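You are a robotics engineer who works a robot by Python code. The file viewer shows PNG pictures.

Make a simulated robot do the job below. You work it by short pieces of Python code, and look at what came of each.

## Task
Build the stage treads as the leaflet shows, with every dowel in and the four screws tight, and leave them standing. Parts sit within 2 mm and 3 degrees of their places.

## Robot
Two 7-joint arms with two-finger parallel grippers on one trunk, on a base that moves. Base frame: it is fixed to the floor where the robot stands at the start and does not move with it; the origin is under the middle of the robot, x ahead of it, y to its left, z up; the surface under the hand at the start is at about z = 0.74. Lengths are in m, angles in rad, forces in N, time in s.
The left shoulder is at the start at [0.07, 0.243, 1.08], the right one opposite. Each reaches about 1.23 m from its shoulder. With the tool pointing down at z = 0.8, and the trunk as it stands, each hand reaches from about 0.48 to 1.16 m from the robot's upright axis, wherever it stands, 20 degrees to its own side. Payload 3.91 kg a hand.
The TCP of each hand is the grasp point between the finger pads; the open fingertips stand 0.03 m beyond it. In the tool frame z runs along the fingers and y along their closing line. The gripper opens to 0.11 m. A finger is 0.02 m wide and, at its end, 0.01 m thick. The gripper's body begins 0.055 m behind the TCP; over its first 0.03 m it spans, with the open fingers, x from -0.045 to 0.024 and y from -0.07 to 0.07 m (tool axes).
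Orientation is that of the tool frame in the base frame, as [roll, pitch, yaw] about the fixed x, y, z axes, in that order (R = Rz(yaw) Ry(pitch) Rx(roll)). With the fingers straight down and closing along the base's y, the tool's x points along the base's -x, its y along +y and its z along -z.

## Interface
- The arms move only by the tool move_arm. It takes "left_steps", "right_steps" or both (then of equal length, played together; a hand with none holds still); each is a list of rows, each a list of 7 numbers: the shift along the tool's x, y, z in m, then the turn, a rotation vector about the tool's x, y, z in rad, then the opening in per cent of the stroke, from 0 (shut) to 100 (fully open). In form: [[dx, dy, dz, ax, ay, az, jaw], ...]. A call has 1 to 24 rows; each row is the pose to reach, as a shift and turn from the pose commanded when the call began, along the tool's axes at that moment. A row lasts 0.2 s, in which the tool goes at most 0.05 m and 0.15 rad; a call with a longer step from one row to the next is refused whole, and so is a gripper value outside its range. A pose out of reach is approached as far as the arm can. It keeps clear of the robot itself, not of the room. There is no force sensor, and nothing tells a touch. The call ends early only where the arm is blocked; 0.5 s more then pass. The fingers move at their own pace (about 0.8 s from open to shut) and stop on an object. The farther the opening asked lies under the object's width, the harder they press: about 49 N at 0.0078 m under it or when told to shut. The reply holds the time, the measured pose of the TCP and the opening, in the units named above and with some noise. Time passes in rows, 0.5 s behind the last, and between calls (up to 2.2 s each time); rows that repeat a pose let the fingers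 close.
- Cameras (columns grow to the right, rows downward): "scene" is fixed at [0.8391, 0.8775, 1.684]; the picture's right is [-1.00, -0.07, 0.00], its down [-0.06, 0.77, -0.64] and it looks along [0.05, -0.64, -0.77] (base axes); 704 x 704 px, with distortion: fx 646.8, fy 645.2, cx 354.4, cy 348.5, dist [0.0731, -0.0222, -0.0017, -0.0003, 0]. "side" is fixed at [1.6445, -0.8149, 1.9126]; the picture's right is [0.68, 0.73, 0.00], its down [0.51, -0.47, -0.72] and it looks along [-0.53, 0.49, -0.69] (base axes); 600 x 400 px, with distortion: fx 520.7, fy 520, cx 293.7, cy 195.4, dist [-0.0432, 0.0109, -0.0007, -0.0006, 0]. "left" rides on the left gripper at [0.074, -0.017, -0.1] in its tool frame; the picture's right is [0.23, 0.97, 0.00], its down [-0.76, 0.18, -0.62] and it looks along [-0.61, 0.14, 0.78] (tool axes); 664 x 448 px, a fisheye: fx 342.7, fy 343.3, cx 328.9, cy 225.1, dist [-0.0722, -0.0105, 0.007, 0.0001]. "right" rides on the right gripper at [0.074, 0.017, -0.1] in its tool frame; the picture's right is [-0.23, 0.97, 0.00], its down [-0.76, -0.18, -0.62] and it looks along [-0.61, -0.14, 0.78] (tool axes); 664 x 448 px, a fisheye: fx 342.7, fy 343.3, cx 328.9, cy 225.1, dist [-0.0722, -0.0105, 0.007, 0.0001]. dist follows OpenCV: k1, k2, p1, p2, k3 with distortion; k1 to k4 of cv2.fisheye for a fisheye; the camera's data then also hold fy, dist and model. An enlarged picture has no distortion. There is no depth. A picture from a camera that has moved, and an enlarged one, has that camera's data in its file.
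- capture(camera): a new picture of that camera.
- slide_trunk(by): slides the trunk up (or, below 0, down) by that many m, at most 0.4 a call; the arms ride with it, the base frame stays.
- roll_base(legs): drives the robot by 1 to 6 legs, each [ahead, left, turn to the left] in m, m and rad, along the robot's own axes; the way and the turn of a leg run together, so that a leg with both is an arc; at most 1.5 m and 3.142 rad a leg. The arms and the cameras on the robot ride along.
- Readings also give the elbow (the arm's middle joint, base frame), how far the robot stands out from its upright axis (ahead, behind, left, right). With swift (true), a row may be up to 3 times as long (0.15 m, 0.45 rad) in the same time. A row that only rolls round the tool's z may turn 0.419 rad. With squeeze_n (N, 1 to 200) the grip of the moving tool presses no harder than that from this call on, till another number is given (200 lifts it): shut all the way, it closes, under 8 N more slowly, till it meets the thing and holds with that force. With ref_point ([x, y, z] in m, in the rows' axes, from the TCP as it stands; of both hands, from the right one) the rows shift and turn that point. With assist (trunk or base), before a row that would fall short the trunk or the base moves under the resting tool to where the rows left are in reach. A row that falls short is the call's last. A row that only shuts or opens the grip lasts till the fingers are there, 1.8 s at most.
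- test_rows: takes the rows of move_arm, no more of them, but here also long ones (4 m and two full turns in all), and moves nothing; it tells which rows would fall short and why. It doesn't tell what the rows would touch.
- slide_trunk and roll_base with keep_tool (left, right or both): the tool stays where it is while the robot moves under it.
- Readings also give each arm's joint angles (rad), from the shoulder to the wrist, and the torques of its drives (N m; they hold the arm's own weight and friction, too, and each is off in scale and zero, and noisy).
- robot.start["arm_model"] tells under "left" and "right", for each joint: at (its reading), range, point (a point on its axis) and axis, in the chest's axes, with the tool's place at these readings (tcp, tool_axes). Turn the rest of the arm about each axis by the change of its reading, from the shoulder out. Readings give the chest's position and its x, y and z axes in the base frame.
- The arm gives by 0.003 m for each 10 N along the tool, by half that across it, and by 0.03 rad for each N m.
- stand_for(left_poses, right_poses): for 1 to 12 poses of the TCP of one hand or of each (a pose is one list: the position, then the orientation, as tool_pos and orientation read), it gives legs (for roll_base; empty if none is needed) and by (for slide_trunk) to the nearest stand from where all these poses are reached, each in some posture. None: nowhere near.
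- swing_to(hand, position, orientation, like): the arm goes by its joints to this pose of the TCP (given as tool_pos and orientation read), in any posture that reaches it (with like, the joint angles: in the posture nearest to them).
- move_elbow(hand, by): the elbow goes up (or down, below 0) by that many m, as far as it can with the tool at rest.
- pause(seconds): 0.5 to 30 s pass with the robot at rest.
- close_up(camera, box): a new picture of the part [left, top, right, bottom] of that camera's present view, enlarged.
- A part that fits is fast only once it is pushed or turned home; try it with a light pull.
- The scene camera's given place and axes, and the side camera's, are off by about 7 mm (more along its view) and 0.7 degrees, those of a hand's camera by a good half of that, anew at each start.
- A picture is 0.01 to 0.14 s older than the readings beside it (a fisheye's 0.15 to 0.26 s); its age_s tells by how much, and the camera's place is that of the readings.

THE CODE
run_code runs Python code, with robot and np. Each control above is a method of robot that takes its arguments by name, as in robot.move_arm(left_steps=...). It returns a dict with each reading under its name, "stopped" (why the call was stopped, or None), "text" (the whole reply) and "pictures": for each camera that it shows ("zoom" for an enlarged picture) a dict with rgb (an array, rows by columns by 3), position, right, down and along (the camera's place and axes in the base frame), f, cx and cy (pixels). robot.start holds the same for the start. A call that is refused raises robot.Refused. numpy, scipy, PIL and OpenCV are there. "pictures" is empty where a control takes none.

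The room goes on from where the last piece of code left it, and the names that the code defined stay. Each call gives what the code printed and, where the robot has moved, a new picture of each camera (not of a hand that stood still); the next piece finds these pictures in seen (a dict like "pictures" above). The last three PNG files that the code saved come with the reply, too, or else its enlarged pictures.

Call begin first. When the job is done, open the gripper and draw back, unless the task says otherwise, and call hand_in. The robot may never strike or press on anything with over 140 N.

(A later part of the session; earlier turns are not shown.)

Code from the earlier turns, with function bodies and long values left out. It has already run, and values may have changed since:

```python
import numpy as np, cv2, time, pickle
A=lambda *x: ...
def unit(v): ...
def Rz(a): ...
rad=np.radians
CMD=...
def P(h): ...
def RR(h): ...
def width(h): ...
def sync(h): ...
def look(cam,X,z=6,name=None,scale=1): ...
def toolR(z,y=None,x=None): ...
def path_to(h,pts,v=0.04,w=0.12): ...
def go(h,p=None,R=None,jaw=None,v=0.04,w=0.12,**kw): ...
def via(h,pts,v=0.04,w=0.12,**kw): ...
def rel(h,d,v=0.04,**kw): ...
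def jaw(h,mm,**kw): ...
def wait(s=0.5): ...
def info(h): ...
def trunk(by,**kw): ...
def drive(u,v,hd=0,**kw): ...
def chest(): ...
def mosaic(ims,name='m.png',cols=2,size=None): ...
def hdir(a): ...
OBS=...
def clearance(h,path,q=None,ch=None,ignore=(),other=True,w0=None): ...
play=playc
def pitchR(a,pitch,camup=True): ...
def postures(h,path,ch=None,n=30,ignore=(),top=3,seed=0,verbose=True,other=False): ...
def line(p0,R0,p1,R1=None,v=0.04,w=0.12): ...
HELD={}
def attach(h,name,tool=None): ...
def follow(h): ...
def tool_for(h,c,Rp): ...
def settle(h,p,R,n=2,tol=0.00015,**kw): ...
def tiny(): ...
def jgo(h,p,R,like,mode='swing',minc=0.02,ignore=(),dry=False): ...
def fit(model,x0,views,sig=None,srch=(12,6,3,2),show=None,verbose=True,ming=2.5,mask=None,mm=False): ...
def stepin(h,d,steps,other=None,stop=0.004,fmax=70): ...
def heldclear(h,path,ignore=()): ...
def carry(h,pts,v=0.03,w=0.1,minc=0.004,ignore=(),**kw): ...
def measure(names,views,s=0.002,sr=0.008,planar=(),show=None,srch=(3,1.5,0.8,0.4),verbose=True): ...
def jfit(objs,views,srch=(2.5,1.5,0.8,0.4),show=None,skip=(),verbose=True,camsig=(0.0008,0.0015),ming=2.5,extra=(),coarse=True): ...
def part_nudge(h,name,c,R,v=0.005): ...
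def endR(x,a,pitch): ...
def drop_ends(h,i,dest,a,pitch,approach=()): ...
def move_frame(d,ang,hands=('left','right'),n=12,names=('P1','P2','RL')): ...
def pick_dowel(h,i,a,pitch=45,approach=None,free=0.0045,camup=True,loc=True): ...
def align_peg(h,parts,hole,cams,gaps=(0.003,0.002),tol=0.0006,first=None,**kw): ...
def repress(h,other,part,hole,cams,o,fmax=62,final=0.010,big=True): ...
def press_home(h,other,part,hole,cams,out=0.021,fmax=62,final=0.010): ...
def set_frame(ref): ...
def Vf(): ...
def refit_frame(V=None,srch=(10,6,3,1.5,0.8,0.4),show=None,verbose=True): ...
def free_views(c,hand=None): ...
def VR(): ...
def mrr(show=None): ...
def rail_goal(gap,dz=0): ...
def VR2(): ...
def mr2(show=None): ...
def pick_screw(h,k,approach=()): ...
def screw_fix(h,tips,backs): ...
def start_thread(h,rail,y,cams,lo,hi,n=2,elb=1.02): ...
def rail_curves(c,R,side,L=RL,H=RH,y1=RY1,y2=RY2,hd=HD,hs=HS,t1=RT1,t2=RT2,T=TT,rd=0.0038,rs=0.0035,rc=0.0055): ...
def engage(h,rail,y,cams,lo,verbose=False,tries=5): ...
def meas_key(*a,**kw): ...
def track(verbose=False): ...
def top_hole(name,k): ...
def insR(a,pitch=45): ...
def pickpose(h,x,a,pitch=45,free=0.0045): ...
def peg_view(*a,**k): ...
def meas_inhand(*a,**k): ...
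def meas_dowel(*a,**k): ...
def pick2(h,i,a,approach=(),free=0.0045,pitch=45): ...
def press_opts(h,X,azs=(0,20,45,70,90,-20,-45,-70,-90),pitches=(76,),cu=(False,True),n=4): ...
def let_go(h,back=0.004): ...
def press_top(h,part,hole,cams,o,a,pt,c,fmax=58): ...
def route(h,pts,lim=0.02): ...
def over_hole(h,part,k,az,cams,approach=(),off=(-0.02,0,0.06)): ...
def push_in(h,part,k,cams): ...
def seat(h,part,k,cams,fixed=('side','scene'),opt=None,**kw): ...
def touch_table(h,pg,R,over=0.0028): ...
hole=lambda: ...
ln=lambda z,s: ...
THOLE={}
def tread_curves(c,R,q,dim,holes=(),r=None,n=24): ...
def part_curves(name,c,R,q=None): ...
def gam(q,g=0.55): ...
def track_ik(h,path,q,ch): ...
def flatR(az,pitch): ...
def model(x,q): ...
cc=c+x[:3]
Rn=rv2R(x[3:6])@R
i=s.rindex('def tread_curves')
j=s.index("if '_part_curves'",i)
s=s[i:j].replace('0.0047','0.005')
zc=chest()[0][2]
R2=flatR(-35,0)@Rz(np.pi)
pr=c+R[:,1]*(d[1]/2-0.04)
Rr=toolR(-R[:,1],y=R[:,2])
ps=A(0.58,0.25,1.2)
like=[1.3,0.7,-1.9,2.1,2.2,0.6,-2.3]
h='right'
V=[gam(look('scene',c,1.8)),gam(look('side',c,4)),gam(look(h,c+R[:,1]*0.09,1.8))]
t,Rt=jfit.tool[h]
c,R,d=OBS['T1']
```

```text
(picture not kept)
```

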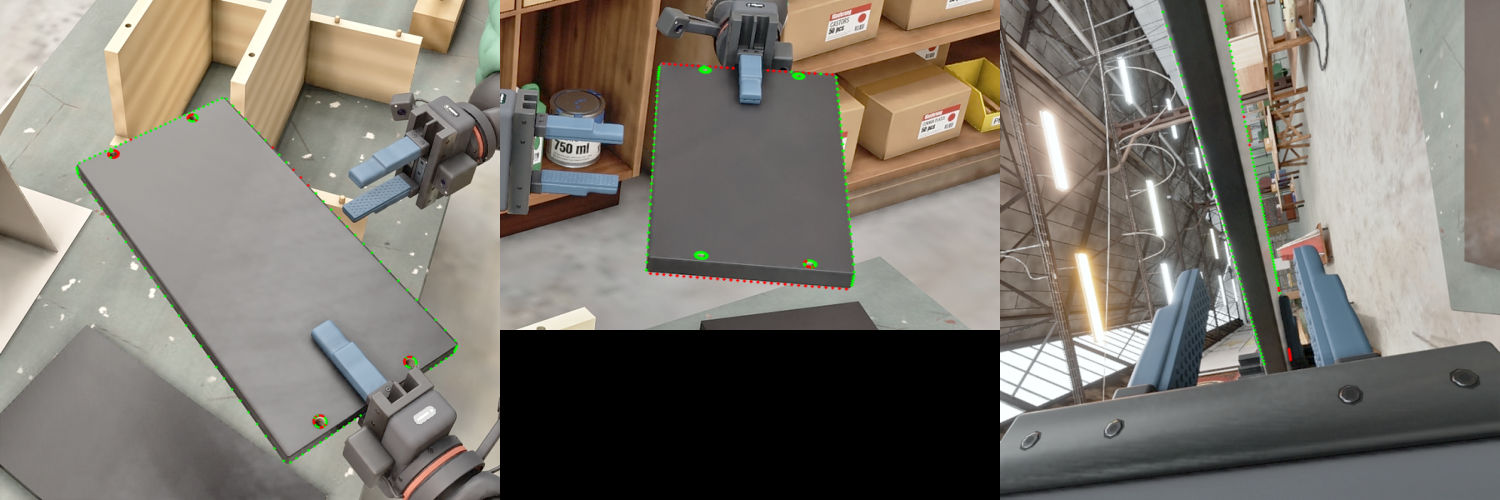

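```python
tiny()
h='right'; c,R,d=OBS['T1']; t,Rt=jfit.tool[h]; off=t-P(h); off=R[:,2]*(off@R[:,2])
tgt=c+R@A(0,0.0485,-0.0007)-off; Rr=toolR(-R[:,1],y=R[:,2])
go(h,CMD[h][0]+(tgt-P(h)),Rr@RR(h).T@CMD[h][1],v=0.015,safe=False); settle(h,tgt,Rr,2); wait(0.6)
pl=P('left'); jaw(h,0,safe=False,squeeze_n=200); info(h); info('left'); print('left moved',((P('left')-pl)*1000).round(1))
if abs(width(h)-0.018)<0.002:
    follow('left'); attach(h,'T1'); jaw('left',40,safe=False); HELD.pop('left'); follow(h)
    rel('left',-RR('left')[:,2]*0.10,v=0.02,safe=False); info(h); info('left')
```

```text
right p [0.6604 0.6131 1.0506] z [0.579 0.815 0.003] x [ 0.815 -0.579  0.002] w 17.8 err [ 1.6 -1.3  0.5] [-0.  4.  1.] q [ 1.2   0.29 -1.9   1.76  2.26  0.72 -2.6 ] elb [ 0.52 -0.01  1.24]
left p [0.5789 0.7345 1.0487] z [ 0.819 -0.574  0.004] x [-0.574 -0.819 -0.004] w 17.8 err [-0.4  0.2  0.2] [-1. -4.  2.] q [ 0.5   1.4  -1.26  2.09 -1.73 -0.59 -1.94] elb [0.11 1.13 1.33]
left moved [0.  0.2 0.3]
right p [0.6594 0.6133 1.0485] z [ 0.581  0.814 -0.004] x [ 0.814 -0.581  0.   ] w 17.7 err [ 0.6 -1.2 -1.6] [-5.  9. -1.] q [ 1.21  0.29 -1.9   1.76  2.27  0.71 -2.61] elb [ 0.52 -0.01  1.24]
left p [0.4939 0.7913 1.0492] z [ 0.819 -0.574  0.003] x [-0.574 -0.819 -0.002] w 39.7 err [-3.5 -0.3  1. ] [-3. -2.  2.] q [ 0.4   1.56 -1.32  2.14 -1.86 -0.75 -1.83] elb [0.07 1.14 1.4 ]
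at 3739 s; pictures: scene, right, left, side, t.png
```

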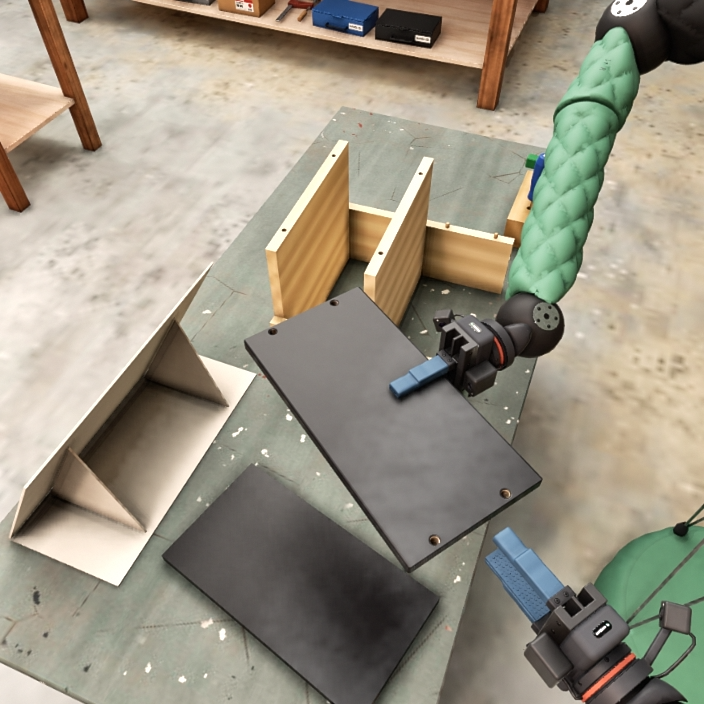

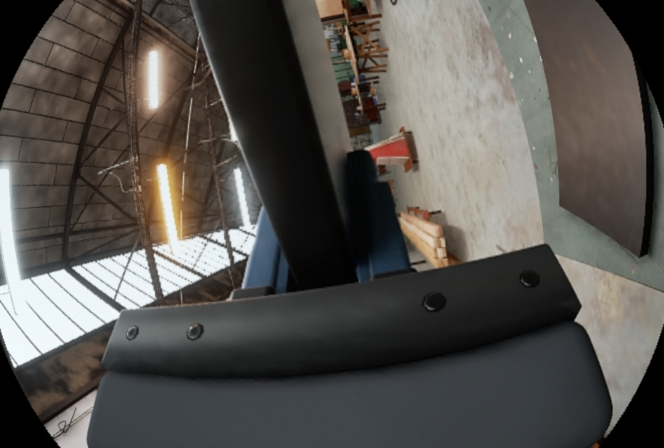

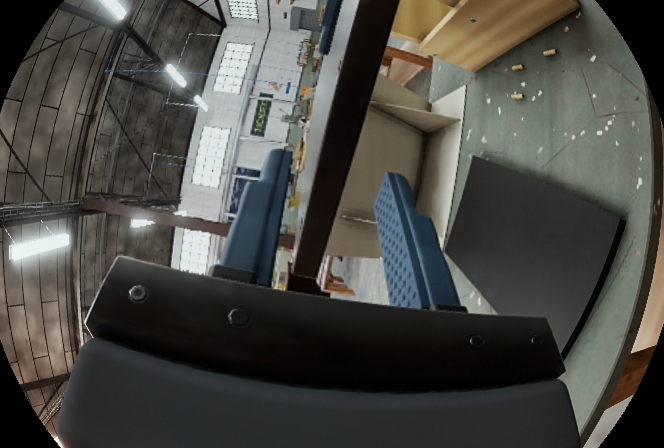

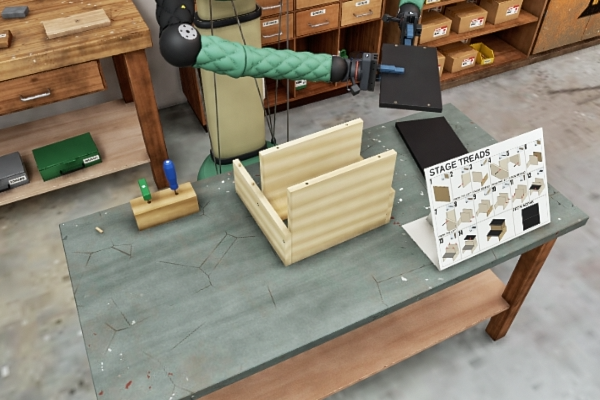

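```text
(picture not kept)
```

```python
tiny()
rel('left',A(-0.02,0.14,0.0),v=0.03)
h='right'; p,R0=CMD[h][:2]; p=p+A(0,0,0.03)
path=path_to(h,[(p,None)])+[(p,R0@Rz(np.pi*i/32),None) for i in range(1,33)]
print({k:v for k,v in heldclear(h,path).items() if v[0]<0.1})
play({h:path},ignore=['T1']); follow(h); info(h)
src='''
def lower_goal(gap=0.0):
    Hs=np.array([top_hole(n,k)[0] for n in('RL','RR') for k in(0,1)]); m=Hs.mean(0); yv=unit((Hs[0]+Hs[2]-Hs[1]-Hs[3])*A(1,1,0)); xv=unit((Hs[0]+Hs[1]-Hs[2]-Hs[3])*A(1,1,0))
    xv=unit(xv+0.3*np.cross(yv,[0,0,1])); yv=np.cross([0,0,1],xv); R=np.stack([xv,yv,A(0,0,1)],1)
    return m-R@A(0,(0.0432-0.0515)/2,-0.009-gap),R
'''
exec(src); open('lib4.py','a').write(src)
wait(0.6); track(True)
cg,Rg=lower_goal(0.06); print(cg,Rg); pg,Rt=tool_for(h,cg+Rg[:,1]*0.012,Rg); print(pg,Rt)
pts=[(A(0.60,0.52,1.10),None),(pg+A(-0.03,0.05,0.12),Rt),(pg+A(-0.01,0,0.06),Rt),(pg,Rt)]
path=path_to(h,pts,0.03,0.1); print({k:v for k,v in heldclear(h,path).items() if v[0]<0.06}); w,qs=clearance(h,path,ignore=['T1']); print({k:v for k,v in w.items() if v[0]<0.04},qs[-1].round(2),np.abs(np.array(qs)[:,5]).min())
```

```text
{'P2': (0.0673, 2)}
right p [0.6593 0.6162 1.0806] z [0.585 0.811 0.005] x [-0.811  0.585 -0.005] w 17.7 err [0.5 1.8 0.5] [-1.  0. -6.] q [ 0.74  0.31 -1.31  1.8   2.62  0.38 -0.28] elb [ 0.39 -0.02  1.06]
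frame moved [-0.2  0. ] 0.7 u_mid,v_L [0.7896 0.4348] yaw 29.0 [(346, 361), (406, 424)]
[0.6944 0.2525 0.9404] [[-0.029  -0.9996  0.    ]
 [ 0.9996 -0.029   0.    ]
 [ 0.      0.      1.    ]]
[0.6323 0.2514 0.9377] [[-0.0324 -0.0037  0.9995]
 [ 0.9995 -0.0027  0.0324]
 [ 0.0026  1.      0.0037]]
{'P2': (0.0137, 19)}
{} [ 0.24  0.62 -1.01  1.94  2.07  0.98  0.06] 0.392402144919764
at 3750 s; pictures: scene, right, left, side, t.png
```

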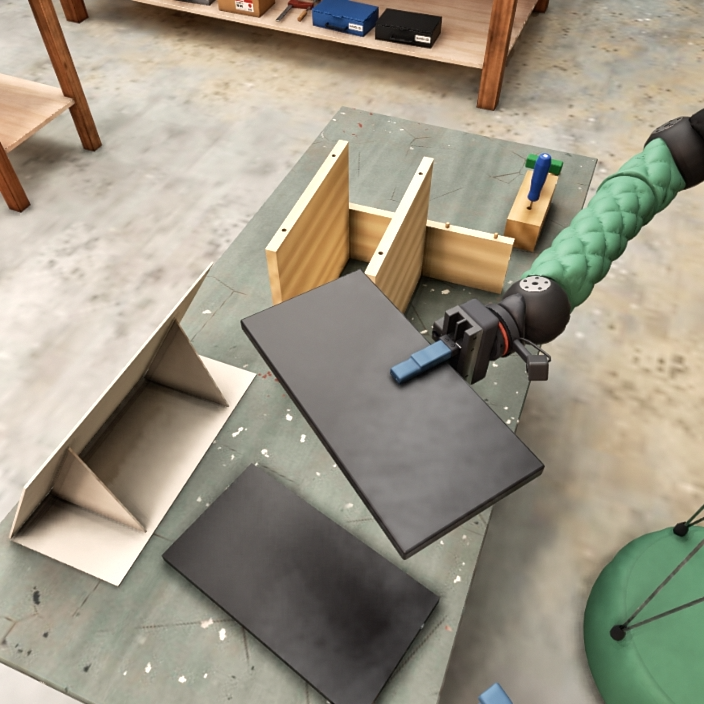

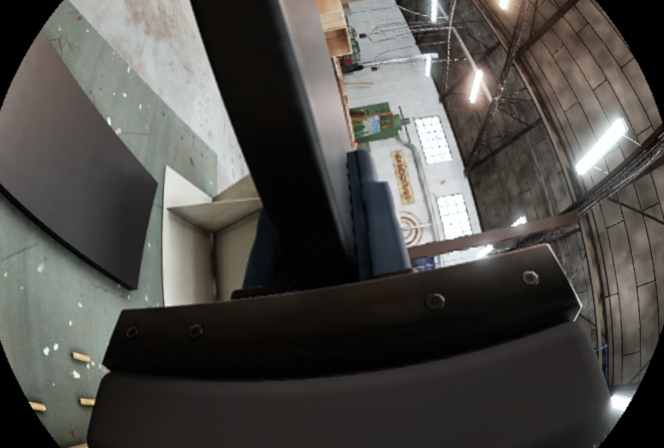

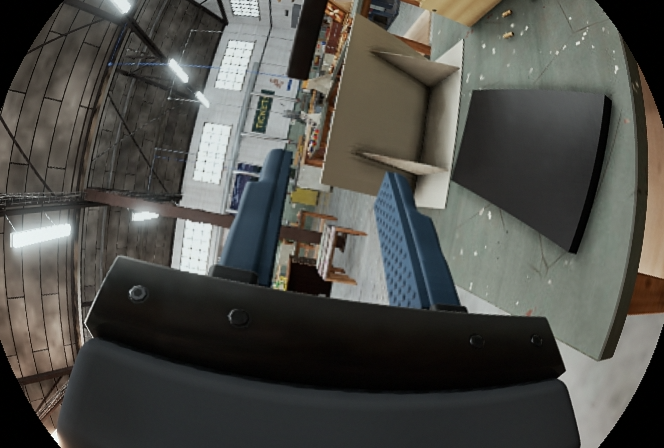

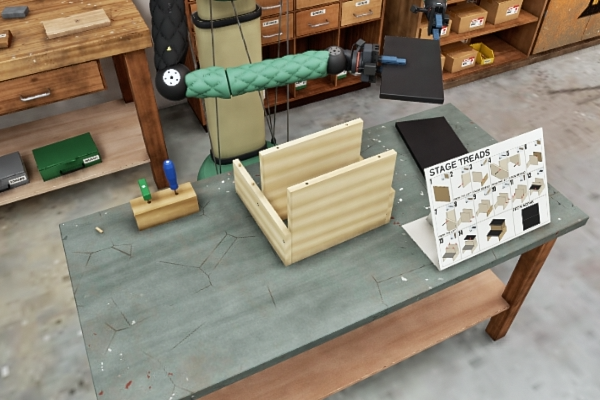

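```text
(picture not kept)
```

```python
tiny()
h='right'; c,R,d=OBS['T1']
V=[look('scene',c,1.8),look('side',c,4)]
measure(['T1'],V,s=0.002,sr=0.01,srch=(4,2.5,1.5,0.8,0.4)); attach(h,'T1'); print(HELD[h])
pg,Rt=tool_for(h,cg+Rg[:,1]*0.012,Rg)
carry(h,[(A(0.60,0.52,1.10),None),(pg+A(-0.03,0.05,0.12),Rt),(pg+A(-0.01,0,0.06),Rt),(pg,Rt)]); wait(0.8); info(h)
c,R,d=OBS['T1']; V=[look('scene',c+A(0.02,0,-0.03),2.6),look('side',c+A(0,-0.05,-0.03),3.5)]
measure(['T1'],V,s=0.002,sr=0.01,srch=(4,2.5,1.5,0.8,0.4),show='m.png'); attach(h,'T1'); print(HELD[h])
```

```text
inl [(117, 127), (92, 94)] | d [1.6, -1.9, -5.6, 1.4, 0.8, -3.5] | sd [0.09, 0.12, 0.2]
('T1', array([-0.0034, -0.0029,  0.0495]), array([[ 1.    ,  0.0089,  0.0001],
       [-0.0001,  0.0021,  1.    ],
       [ 0.0089, -1.    ,  0.0021]]))
right p [0.6319 0.2532 0.9431] z [0.999 0.036 0.001] x [-0.036  0.999  0.   ] w 17.7 err [-0.9 -0.4 -0.2] [-0.  1. -1.] q [ 0.3   0.64 -1.08  1.94  2.09  1.02  0.07] elb [ 0.18 -0.18  1.01]
inl [(125, 127), (81, 83)] | d [1.9, 1.6, 1.6, -7.2, -5.2, 0.5] | sd [0.1, 0.12, 0.12]
('T1', array([-0.001 , -0.0015,  0.0519]), array([[ 1.    ,  0.0063, -0.0024],
       [ 0.0024,  0.0022,  1.    ],
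       [ 0.0063, -1.    ,  0.0021]]))
at 3755 s; pictures: scene, right, side, t.png, m.png
```

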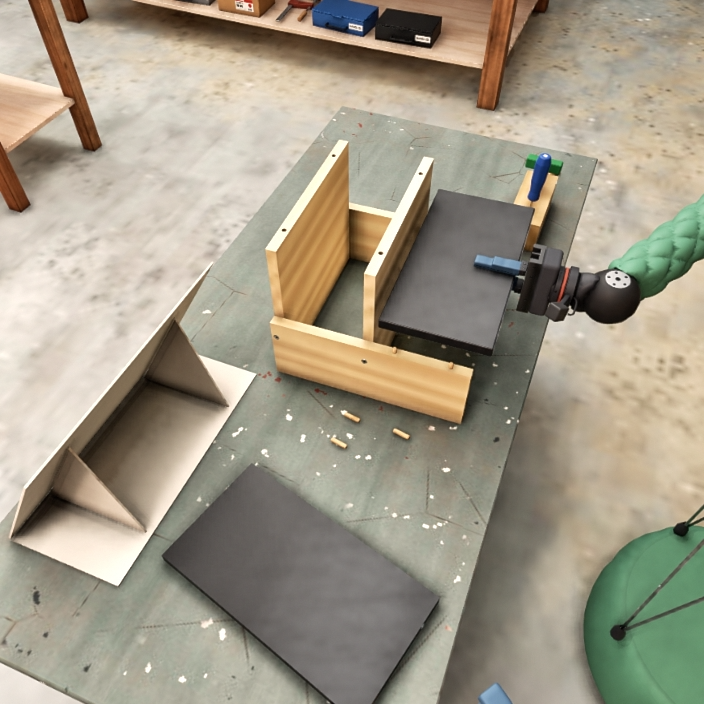

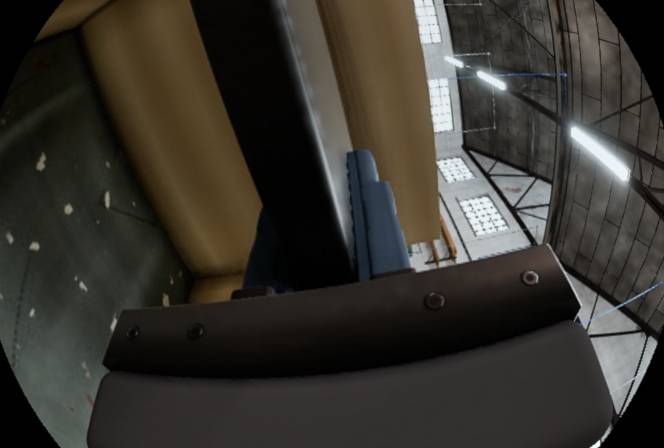

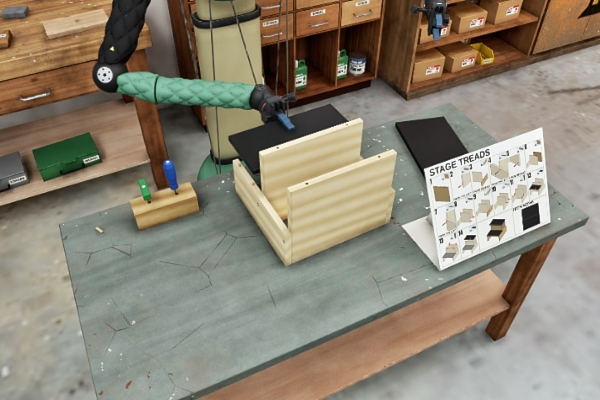

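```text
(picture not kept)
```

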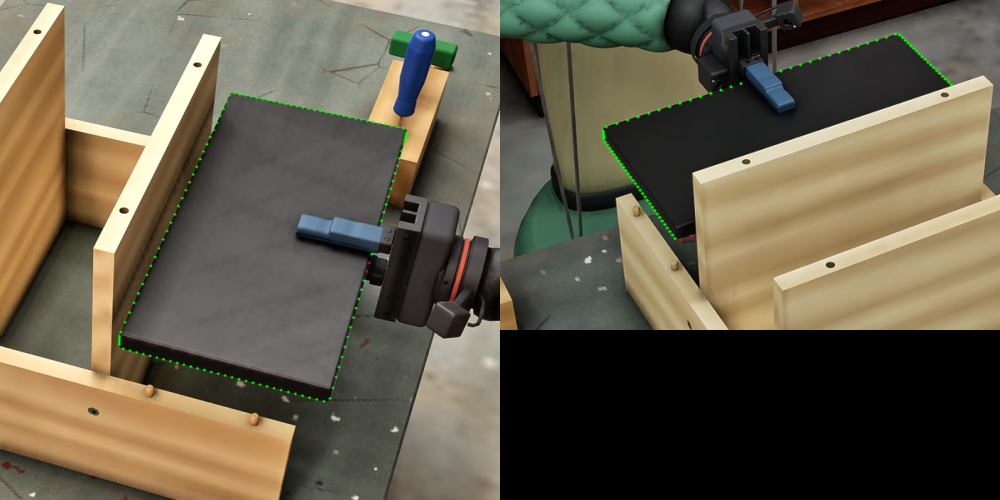

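```python
tiny()
src='''
def dowel_tops(kind):
    return np.array([top_hole(n,k)[0]+A(0,0,0.0098) for n in(('RL','RR') if kind=='T1' else('P2','P1')) for k in(0,1)])
def tread_report(name):
    c,R,d=OBS[name]; Hs=np.array([c+R@A(x,y,-0.009) for x,y in THOLE[name]]); out=[]
    for D in dowel_tops(name):
        e=Hs[np.argmin(np.linalg.norm(Hs-D,axis=1))]-D; out.append((e*1000).round(1))
    print('hole-dowel',*out); return np.array(out)
def VT1():
    c=lower_goal()[0]; return [look('scene',c+A(0.04,0,-0.01),2.5),look('side',c+A(0.02,-0.02,0),3.3),look('scene',c+A(0.0,0.15,0),5),look('side',c+A(0,-0.15,0),6)]
def see_tread(name,Vfun,h=None,show=None,s=0.002,sr=0.008):
    wait(0.7); V=Vfun(); refit_frame(V,srch=(3,1.5,0.8,0.4),verbose=False); i0=fit.inl
    measure([name],V,s=s,sr=sr,srch=(3,1.8,0.9,0.4),show=show,verbose=False); see_tread.V=V
    if h: attach(h,name)
    print(i0,fit.inl,end=' '); return tread_report(name)
'''
exec(src); open('lib4.py','a').write(src)
h='right'
cg,Rg=lower_goal(0.02); part_nudge(h,'T1',cg+Rg[:,1]*0.005,Rg,v=0.012); see_tread('T1',VT1,h)
for i in range(4):
    cg,Rg=lower_goal(0.014); part_nudge(h,'T1',cg,Rg); e=see_tread('T1',VT1,h,show='m.png')
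    if np.abs(e[:,:2]).max()<0.8: break
info(h)
```

```text
[(417, 458), (403, 412), (109, 159), (153, 167)] [(122, 126), (73, 74), (50, 55), (47, 47)] hole-dowel [-6.   0.6  8.9] [-6.   0.9  8.6] [-5.1  0.8  8.3] [-5.1  1.1  8. ]
[(416, 458), (380, 387), (105, 162), (140, 143)] [(124, 126), (72, 78), (57, 58), (48, 49)] hole-dowel [ 1.5 -0.4  3.9] [ 1.5 -1.   4.3] [-0.6 -0.3  4.3] [-0.6 -0.9  4.6]
[(406, 447), (399, 407), (99, 150), (148, 160)] [(122, 126), (72, 77), (56, 58), (48, 49)] hole-dowel [-1.   0.1  4.4] [-1.   0.3  4.3] [-0.2  0.3  3.8] [-0.2  0.5  3.8]
[(413, 452), (398, 404), (103, 153), (155, 160)] [(123, 127), (71, 77), (58, 59), (47, 49)] hole-dowel [-0.2 -0.7  4.1] [-0.2 -0.5  4. ] [ 0.6 -0.5  3.6] [ 0.6 -0.3  3.5]
right p [0.644  0.2517 0.8961] z [0.999 0.038 0.002] x [-0.038  0.999  0.002] w 17.7 err [-0.   0.2 -1.6] [7. 2. 0.] q [ 0.3   0.61 -1.09  1.83  2.01  0.99  0.17] elb [ 0.18 -0.17  0.99]
at 3761 s; pictures: scene, right, side, t.png, m.png
```

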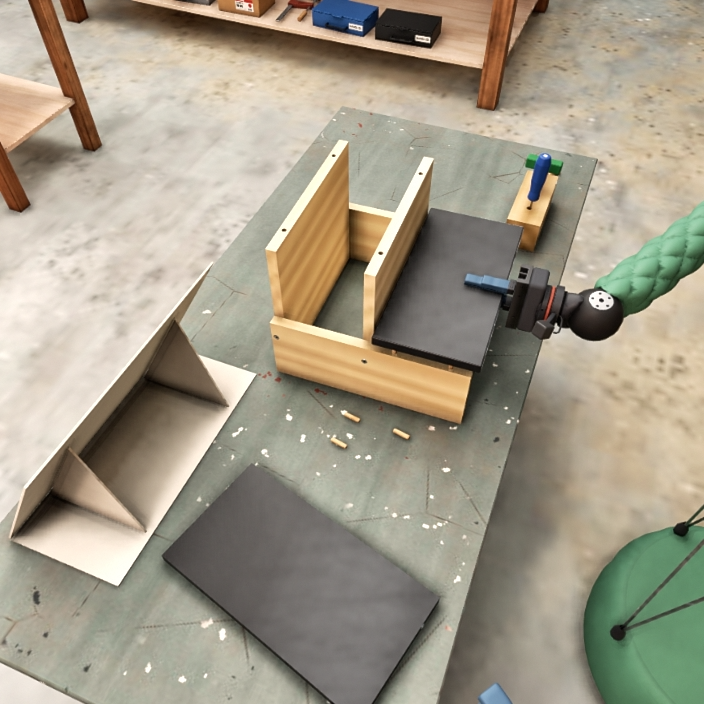

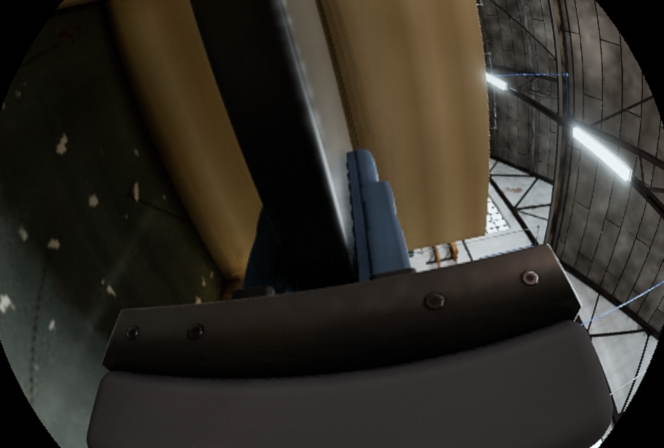

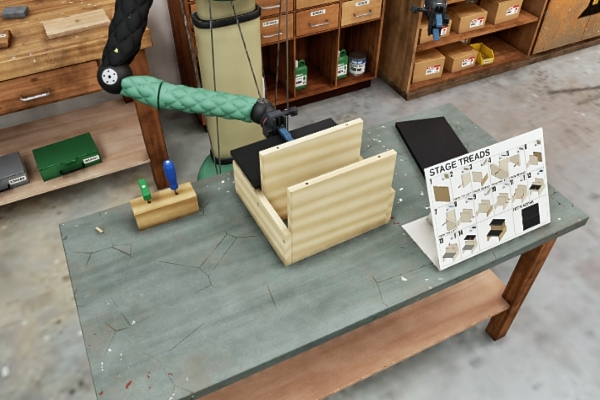

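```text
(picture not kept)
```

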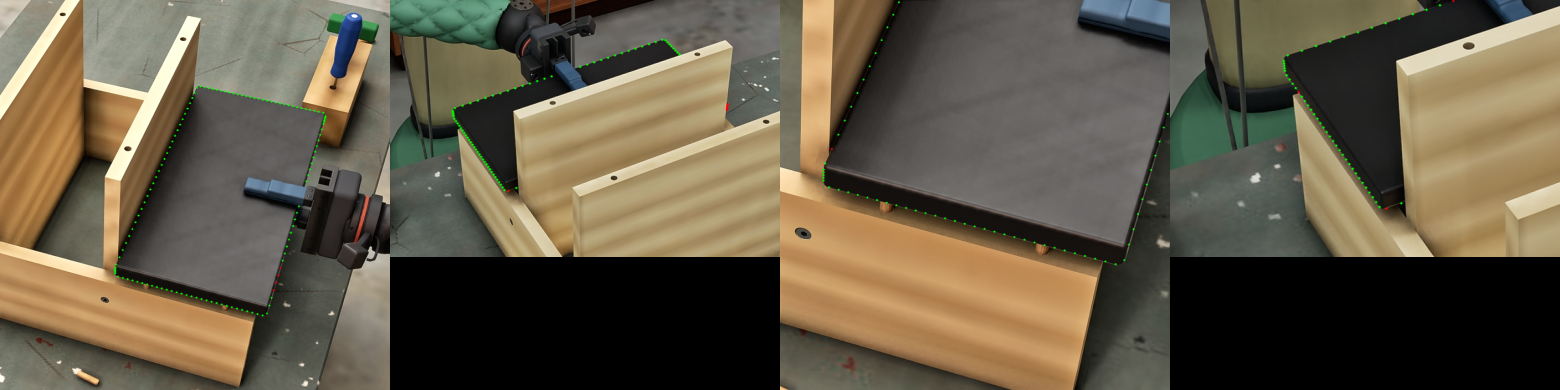

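```python
tiny()
h='right'
stepin(h,[0,0,-1],[0.002]*10,stop=0.009,fmax=22); follow(h); e=see_tread('T1',VT1,h,show='m.png'); info(h)
```

```text
cmd:adv 2.0:1.7(-0N) 4.0:3.7(0N) 6.0:4.7(1N) 8.0:7.3(-1N) 10.0:9.0(2N) 12.0:9.5(6N) 14.0:10.1(13N) 16.0:10.2(21N) 18.0:10.6(26N) lateral [ 0.3 -0.   0. ]
[(385, 423), (364, 384), (83, 127), (139, 143)] [(116, 125), (74, 77), (60, 60), (49, 51)] hole-dowel [ 0.9  0.  -3.6] [ 0.9 -0.  -2.8] [ 0.8  0.3 -7.9] [ 0.8  0.2 -7.1]
right p [0.645  0.2527 0.8865] z [0.999 0.035 0.01 ] x [-0.035  0.999  0.009] w 17.7 err [0.9 1.3 6.8] [14. -6. -3.] q [ 0.29  0.6  -1.09  1.8   1.98  0.98  0.2 ] elb [ 0.17 -0.16  0.99]
at 3766 s; pictures: scene, right, side, t.png, m.png
```

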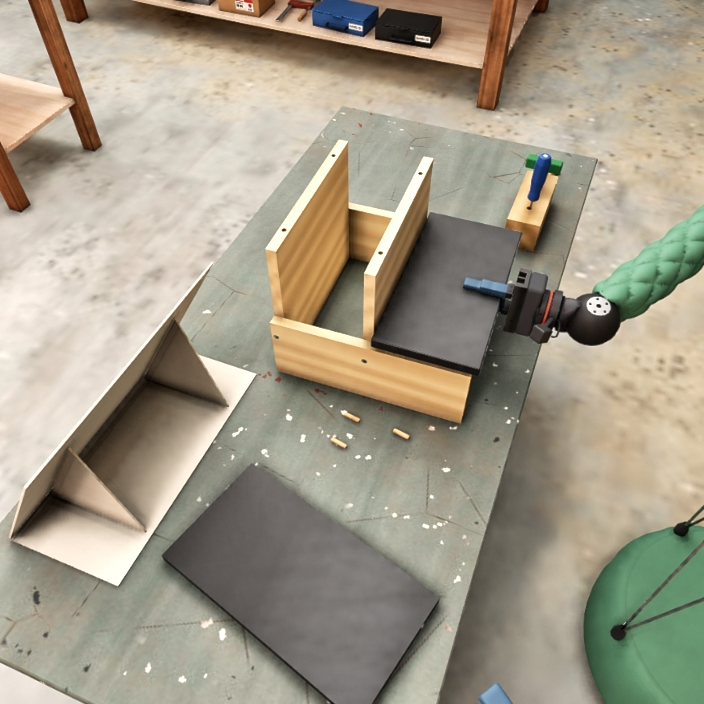

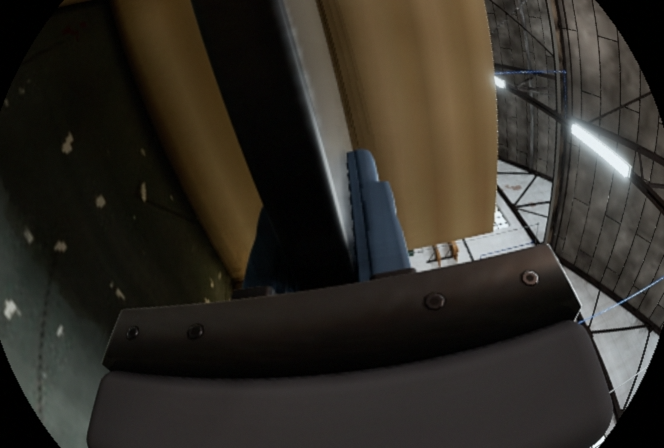

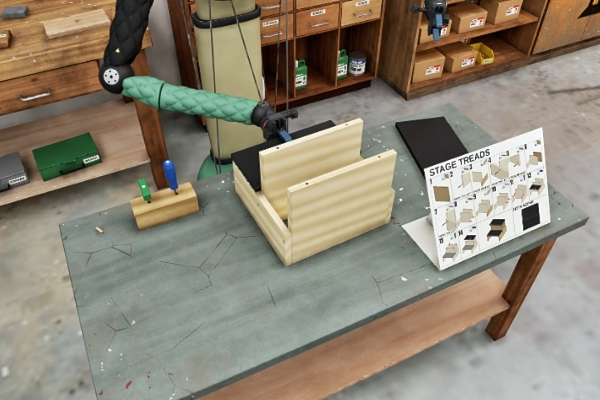

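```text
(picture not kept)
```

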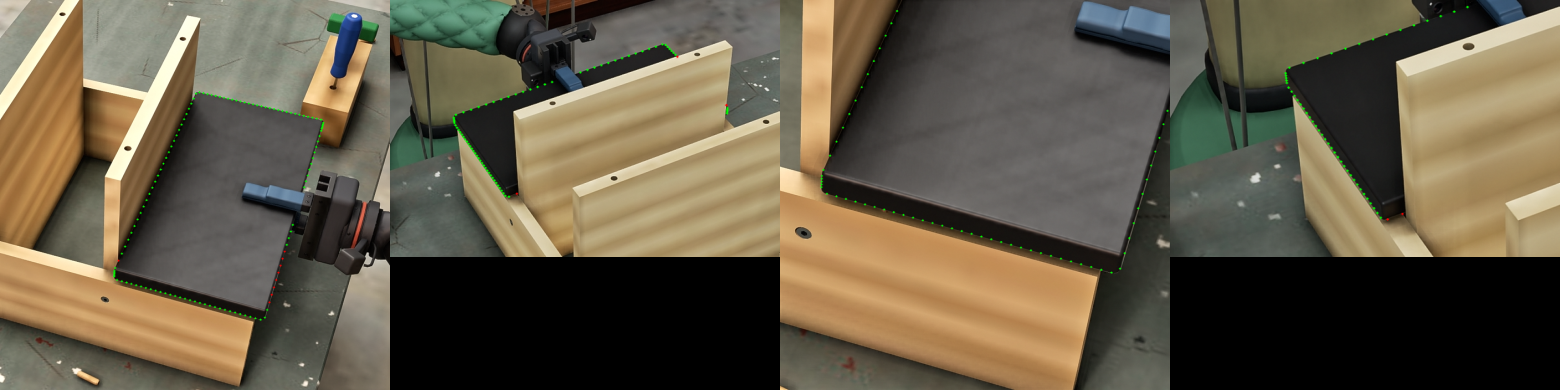

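```python
tiny()
h='right'
rel(h,[0,0,0.006],v=0.004,safe=False); jaw(h,40,safe=False); HELD.pop(h); rel(h,-RR(h)[:,2]*0.095,v=0.02,safe=False); rel(h,[0,0,0.12],v=0.03)
e=see_tread('T1',VT1)
c,R,d=OBS['T1']; XL=c+R@A(0.160,-0.004,0.009); XR=c+R@A(-0.160,-0.004,0.009); print(XL,XR); info(h)
for az in (90,120,150,60):
    Rp=toolR([0,0,-1],x=hdir(rad(az))); print(az,end=' '); route(h,[(A(0.62,0.30,1.04),Rp,0),(XL+A(0,0,0.08),Rp),(XL+A(0,0,0.02),Rp),(XL+A(0,0,0.08),Rp),(XR+A(0,0,0.08),Rp),(XR+A(0,0,0.03),Rp)],0.03)
```

```text
[(391, 427), (370, 387), (90, 134), (142, 145)] [(126, 130), (78, 80), (59, 60), (49, 51)] hole-dowel [ 0.9  0.  -2.5] [ 0.9 -0.  -2.2] [ 0.8  0.3 -8. ] [ 0.8  0.2 -7.7]
[0.6948 0.4119 0.8967] [0.7041 0.0921 0.8915]
right p [0.5486 0.2488 1.0027] z [0.999 0.034 0.001] x [-0.034  0.999 -0.004] w 40.1 err [-0.5  0.6 -3. ] [ 1.  3. -4.] q [ 0.22  0.71 -1.08  2.17  2.1   1.12 -0.04] elb [ 0.13 -0.21  1.01]
90 route {('hand', 'P2'): (0.0291, 31), ('finger', 'RL'): (0.0153, 19), ('finger', 'RR'): (0.0201, 31), ('finger', 'T1'): (-0.0082, 19), ('ik', 'fail'): (-1, 30)} [ 0.4  -0.35  0.4   1.7   2.65  1.92 -2.03] marg 0.05 j6 1.15
120 route {('hand', 'P2'): (0.0252, 30), ('finger', 'RL'): (0.0153, 19), ('finger', 'RR'): (0.0201, 31), ('finger', 'T1'): (-0.0082, 19), ('ik', 'fail'): (-1, 30)} [ 0.4  -0.35  0.4   1.7   2.65  1.92 -2.55] marg 0.05 j6 1.12
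150 route {('finger', 'RL'): (0.0153, 21), ('finger', 'RR'): (0.0201, 33), ('finger', 'T1'): (-0.0082, 21), ('ik', 'fail'): (-1, 13)} [ 1.75  0.58 -2.52  1.7   1.66 -0.72  1.51] marg 0.05 j6 0.09
60 route {('hand', 'P2'): (0.0047, 31), ('finger', 'RL'): (0.0153, 19), ('finger', 'RR'): (0.0201, 31), ('finger', 'T1'): (-0.0082, 19), ('ik', 'fail'): (-1, 30)} [ 0.4  -0.35  0.4   1.7   2.65  1.92 -1.51] marg 0.05 j6 1.17
at 3772 s; pictures: scene, right, side, t.png
```

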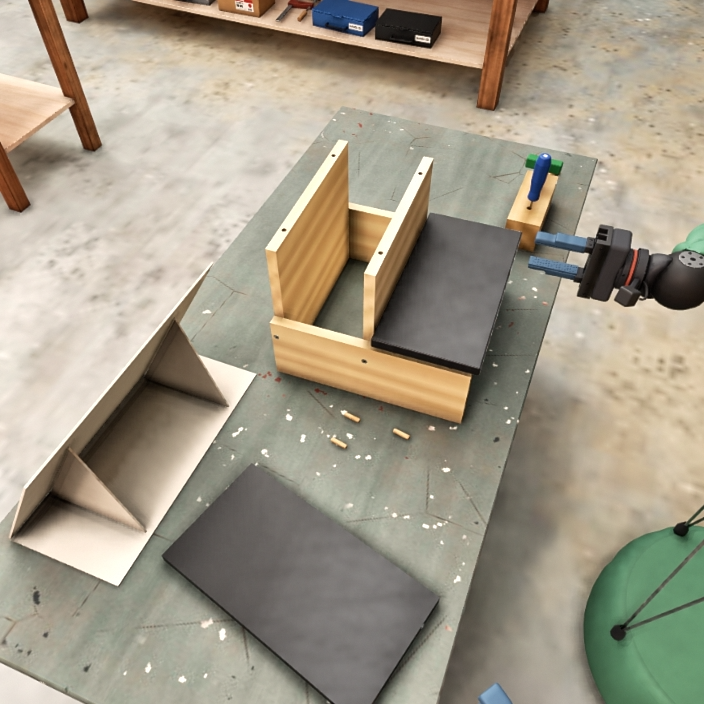

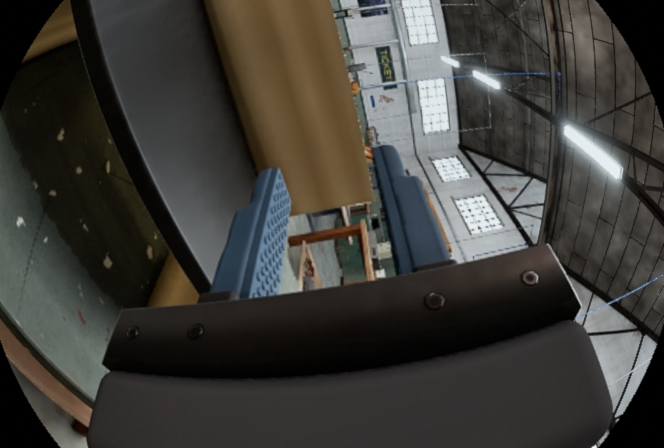

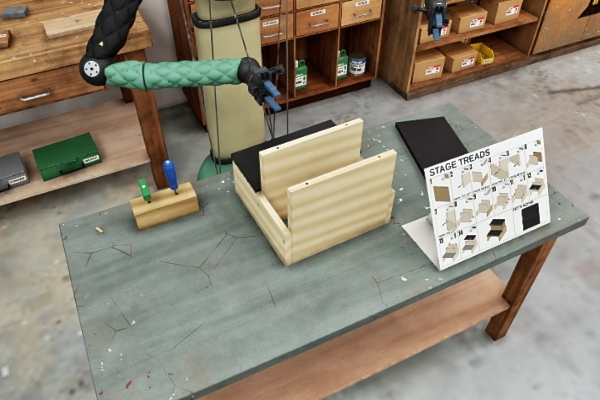

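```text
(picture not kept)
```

```python
tiny()
h='right'; Rp=pitchR(rad(10),84,False); L=A(0.007,0.0004,0.03)
pl=XL-Rp@L; pr_=XR-Rp@L
o=postures(h,line(pl+A(-0.06,-0.1,0.14),Rp,pl+A(0,0,0.05))+line(pl+A(0,0,0.05),Rp,pl)+line(pl+A(0,0,0.05),Rp,pr_+A(0,0,0.05))+line(pr_+A(0,0,0.05),Rp,pr_),top=4,n=30)
like=[x for x in o if x[1][5]>0 and x[1][2]<-1][0][1]; print(like)
rel(h,[0,0,0.08]); jgo(h,pl+A(-0.06,-0.1,0.16),Rp,like,dry=True); jgo(h,pl+A(-0.06,-0.1,0.16),Rp,like,mode='swing'); info(h)
src='''
def press_at(h,X,Rp,L=A(0.007,0.0004,0.03),fmax=55,stop=0.0245,steps=[0.004]*4+[0.003]*12):
    p=A(X)-Rp@L; via(h,[(p+A(0,0,0.035),Rp,0)]); sync(h); settle(h,p+A(0,0,0.03),Rp,1); go(h,CMD[h][0]-A(0,0,0.026),v=0.012,safe=False); settle(h,p+A(0,0,0.004),Rp,1)
    adv,lag=stepin(h,[0,0,-1],steps,stop=stop,fmax=fmax); rel(h,[0,0,lag+0.004],v=0.008,safe=False); rel(h,[0,0,0.035],v=0.02,safe=False)
'''
exec(src); open('lib4.py','a').write(src)
press_at(h,XL,Rp,fmax=50); e=see_tread('T1',VT1,show='m.png',s=0.003,sr=0.015)
```

```text
1.64 [ 1.19  0.56 -1.51  1.88  1.13 -1.49  1.14] -> [ 1.09  0.86 -1.54  1.73  1.13 -1.22  0.76] marg 0.51 j6 j6 1.22 clr 0.091 self 0.26 jump 0.09
 1.64 [ 1.51  0.52 -1.9   1.88  1.31 -1.21  1.24] -> [ 1.42  0.81 -2.    1.73  1.28 -0.99  0.86] marg 0.57 j3 j6 0.99 clr 0.091 self 0.28 jump 0.09
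 1.64 [ 1.22  0.56 -1.54  1.88 -1.99  1.47 -2.  ] -> [ 1.12  0.86 -1.58  1.73 -2.    1.2  -2.37] marg 0.53 j6 j6 1.20 clr 0.091 self 0.26 jump 0.09
 1.62 [ 1.57  0.5  -1.97  1.88 -1.8   1.15 -1.89] -> [ 1.48  0.79 -2.08  1.73 -1.84  0.95 -2.27] marg 0.49 j3 j6 0.95 clr 0.091 self 0.28 jump 0.09
[ 1.2201  0.5582 -1.5415  1.877  -1.992   1.4655 -1.9957]
[ 1.26  0.62 -1.51  1.98 -1.94  1.51 -1.97] 41 {}
right p [0.6397 0.312  1.0866] z [ 0.1    0.017 -0.995] x [-0.981 -0.167 -0.102] w 40.1 err [ 1.  -0.2 -0.7] [-1.  3. -6.] q [ 1.27  0.62 -1.52  1.99 -1.95  1.51 -1.96] elb [ 0.47 -0.17  1.3 ]
cmd:adv 4.0:3.5(1N) 8.0:4.0(10N) 12.0:4.5(20N) 16.0:5.2(27N) 19.0:5.6(32N) 22.0:7.3(36N) 25.0:7.8(42N) 28.0:7.0(49N) 31.0:7.5(52N) lateral [ 0.9 -0.5  0. ]
[(334, 369), (372, 390), (84, 127), (146, 148)] [(83, 87), (76, 79), (60, 61), (49, 52)] hole-dowel [ 0.8 -0.  -7.6] [ 0.8 -0.1 -7.7] [ 0.7  0.2 -8. ] [ 0.7  0.1 -8.1]
at 3792 s; pictures: scene, right, side, t.png, m.png
```

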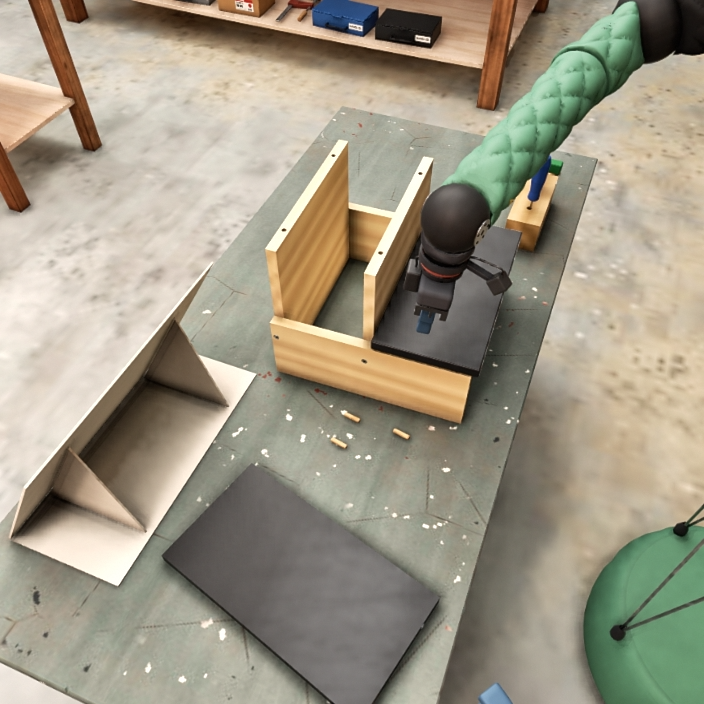

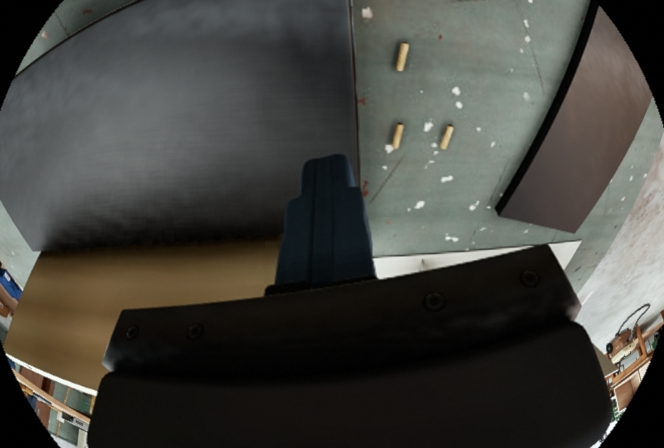

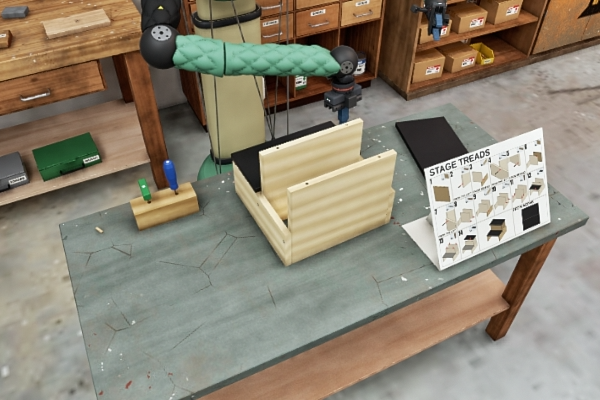

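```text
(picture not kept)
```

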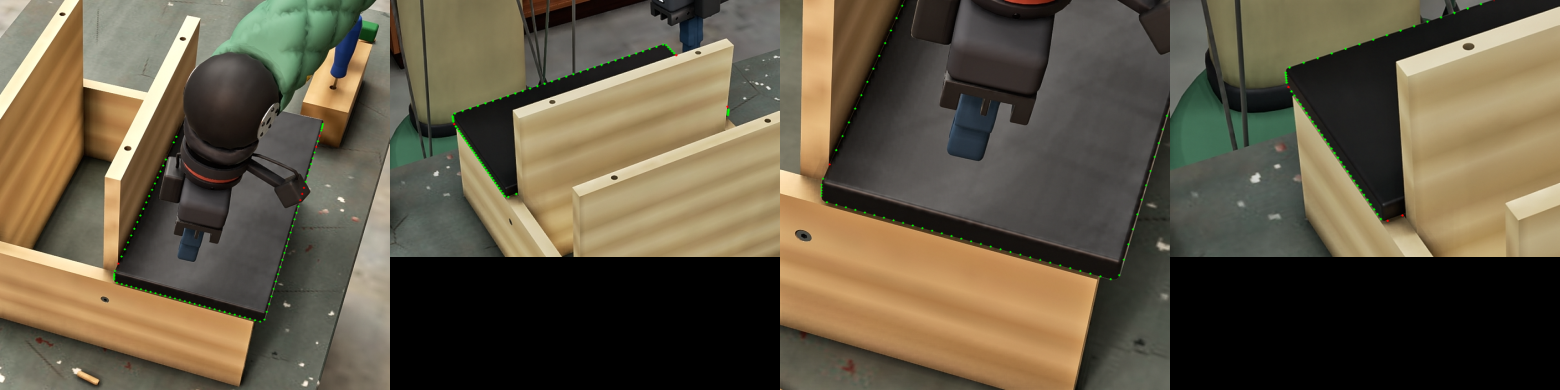

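```python
tiny()
h='right'; c,R,d=OBS['T1']
Rq=pitchR(rad(0),76,False)
for x,y in ((0.162,0.0432),(0.162,-0.047),(-0.162,-0.047),(-0.162,0.0432)):
    X=c+R@A(x,y,0.009); via(h,[(A(*P(h)[:2],0.965),None)]); press_at(h,X,Rq if y<0 else Rp,L=A(0.009,0.0004,0.03),fmax=52,steps=[0.005]*4+[0.003]*6)
via(h,[(P(h)+A(-0.05,-0.05,0.12),None)])
e=see_tread('T1',VT1,show='m.png',s=0.003,sr=0.015)
```

```text
cmd:adv 5.0:2.1(7N) 10.0:2.2(18N) 15.0:2.3(31N) 20.0:3.4(41N) 23.0:3.6(48N) 26.0:3.9(53N) lateral [-0.3 -0.6  0. ]
cmd:adv 5.0:2.7(5N) 10.0:2.7(17N) 15.0:2.9(26N) 20.0:1.6(37N) 23.0:1.8(43N) 26.0:2.0(49N) 29.0:1.8(54N) lateral [ 1.  -0.6  0. ]
cmd:adv 5.0:5.6(5N) 10.0:6.0(15N) 15.0:4.3(23N) 20.0:4.4(38N) 23.0:4.4(43N) 26.0:4.5(49N) 29.0:4.6(55N) lateral [ 0.4 -0.2  0. ]
cmd:adv 5.0:5.4(2N) 10.0:5.8(7N) 15.0:5.9(18N) 20.0:4.8(31N) 23.0:4.8(41N) 26.0:4.9(47N) 29.0:4.9(55N) lateral [-1.2 -0.7  0. ]
[(387, 421), (372, 380), (84, 127), (138, 142)] [(128, 130), (75, 79), (60, 61), (50, 52)] hole-dowel [ 0.8 -0.  -8.4] [ 0.8 -0.1 -8.6] [  0.7   0.2 -10.6] [  0.7   0.1 -10.8]
at 3833 s; pictures: scene, right, side, t.png, m.png
```

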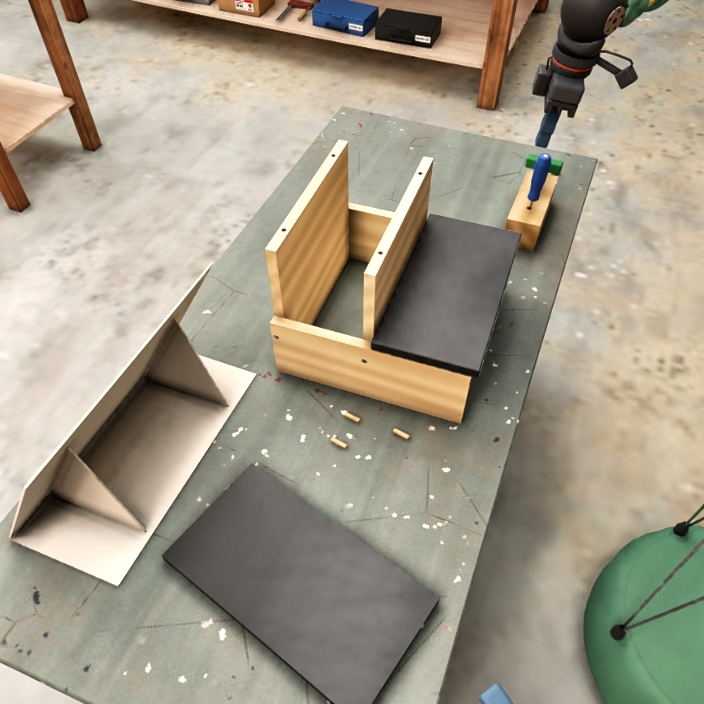

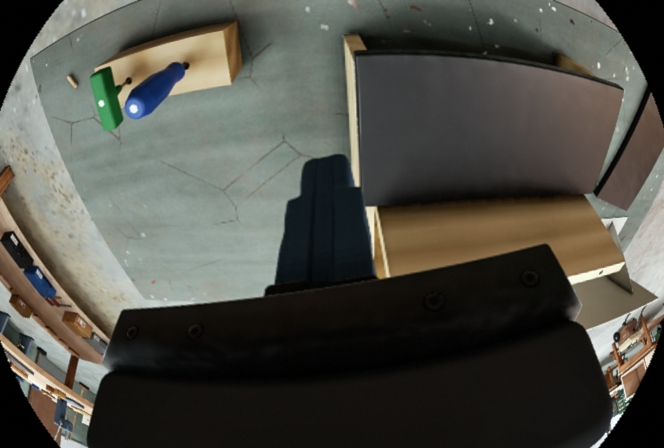

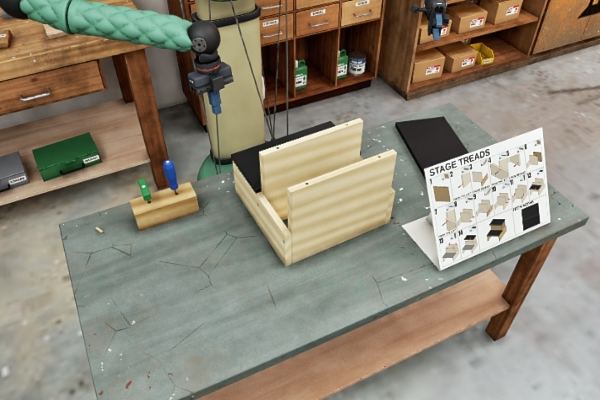

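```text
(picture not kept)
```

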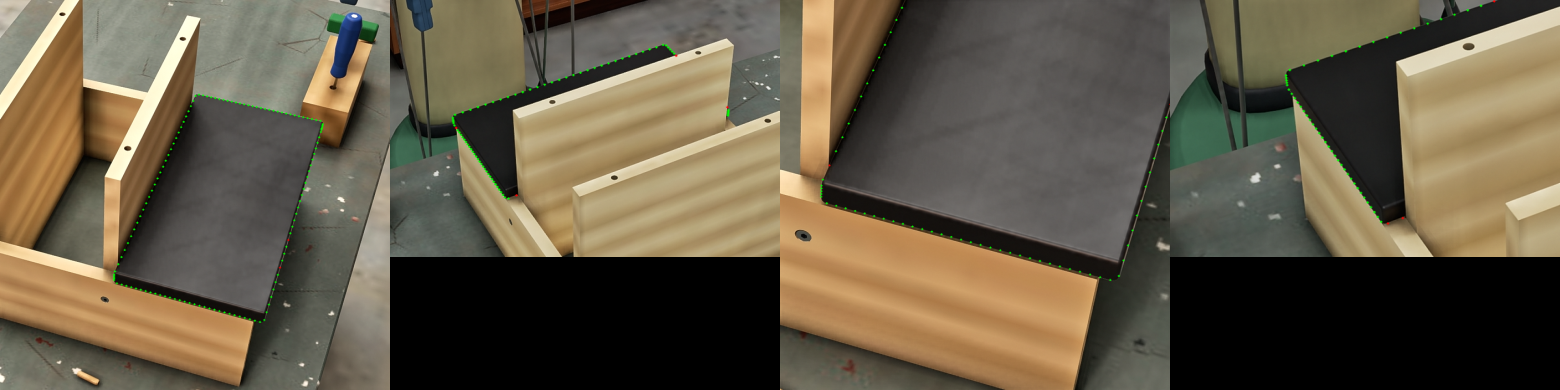

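```python
tiny()
h='left'; info(h)
Ro=flatR(-75,0)@Rz(np.pi); po=A(0.72,0.53,0.855)
pts=[(A(0.62,0.74,1.0),Ro,20),(po+A(0,0.05,0.05),Ro),(po,Ro)]; route(h,pts,0.04); via(h,pts); wait(0.8); info(h)
c,R,d=OBS['RL']; X=c+R@A(-0.009,-0.09,0.066)
q=look(h,X,2.0); q2=look(h,top_hole('RL',0)[0],6); q3=look(h,top_hole('RL',1)[0]+A(0.03,0,0),6)
mosaic([np.rot90(gam(x,0.7)['rgb'],-1) for x in (q,q2,q3)],'m.png',3,520)
```

```text
left p [0.4746 0.9304 1.049 ] z [ 0.82  -0.573 -0.   ] x [-0.573 -0.82  -0.001] w 39.7 err [-2.7 -1.2  0.8] [-2.  1.  3.] q [ 0.41  1.68 -1.38  1.96 -2.09 -0.94 -1.48] elb [0.04 1.14 1.46]
route {} [ 0.96  0.77 -1.78  1.35 -2.69 -0.85 -1.02] marg 0.05 j6 0.82
left p [0.723  0.5345 0.8588] z [ 0.262 -0.965  0.001] x [-0.965 -0.262  0.001] w 22.1 err [3.  4.5 3.8] [-1.  1.  3.] q [ 1.06  0.76 -1.95  1.36 -2.54 -0.89 -1.12] elb [0.39 0.95 1.22]
at 3839 s; pictures: scene, left, side, t.png, m.png
```

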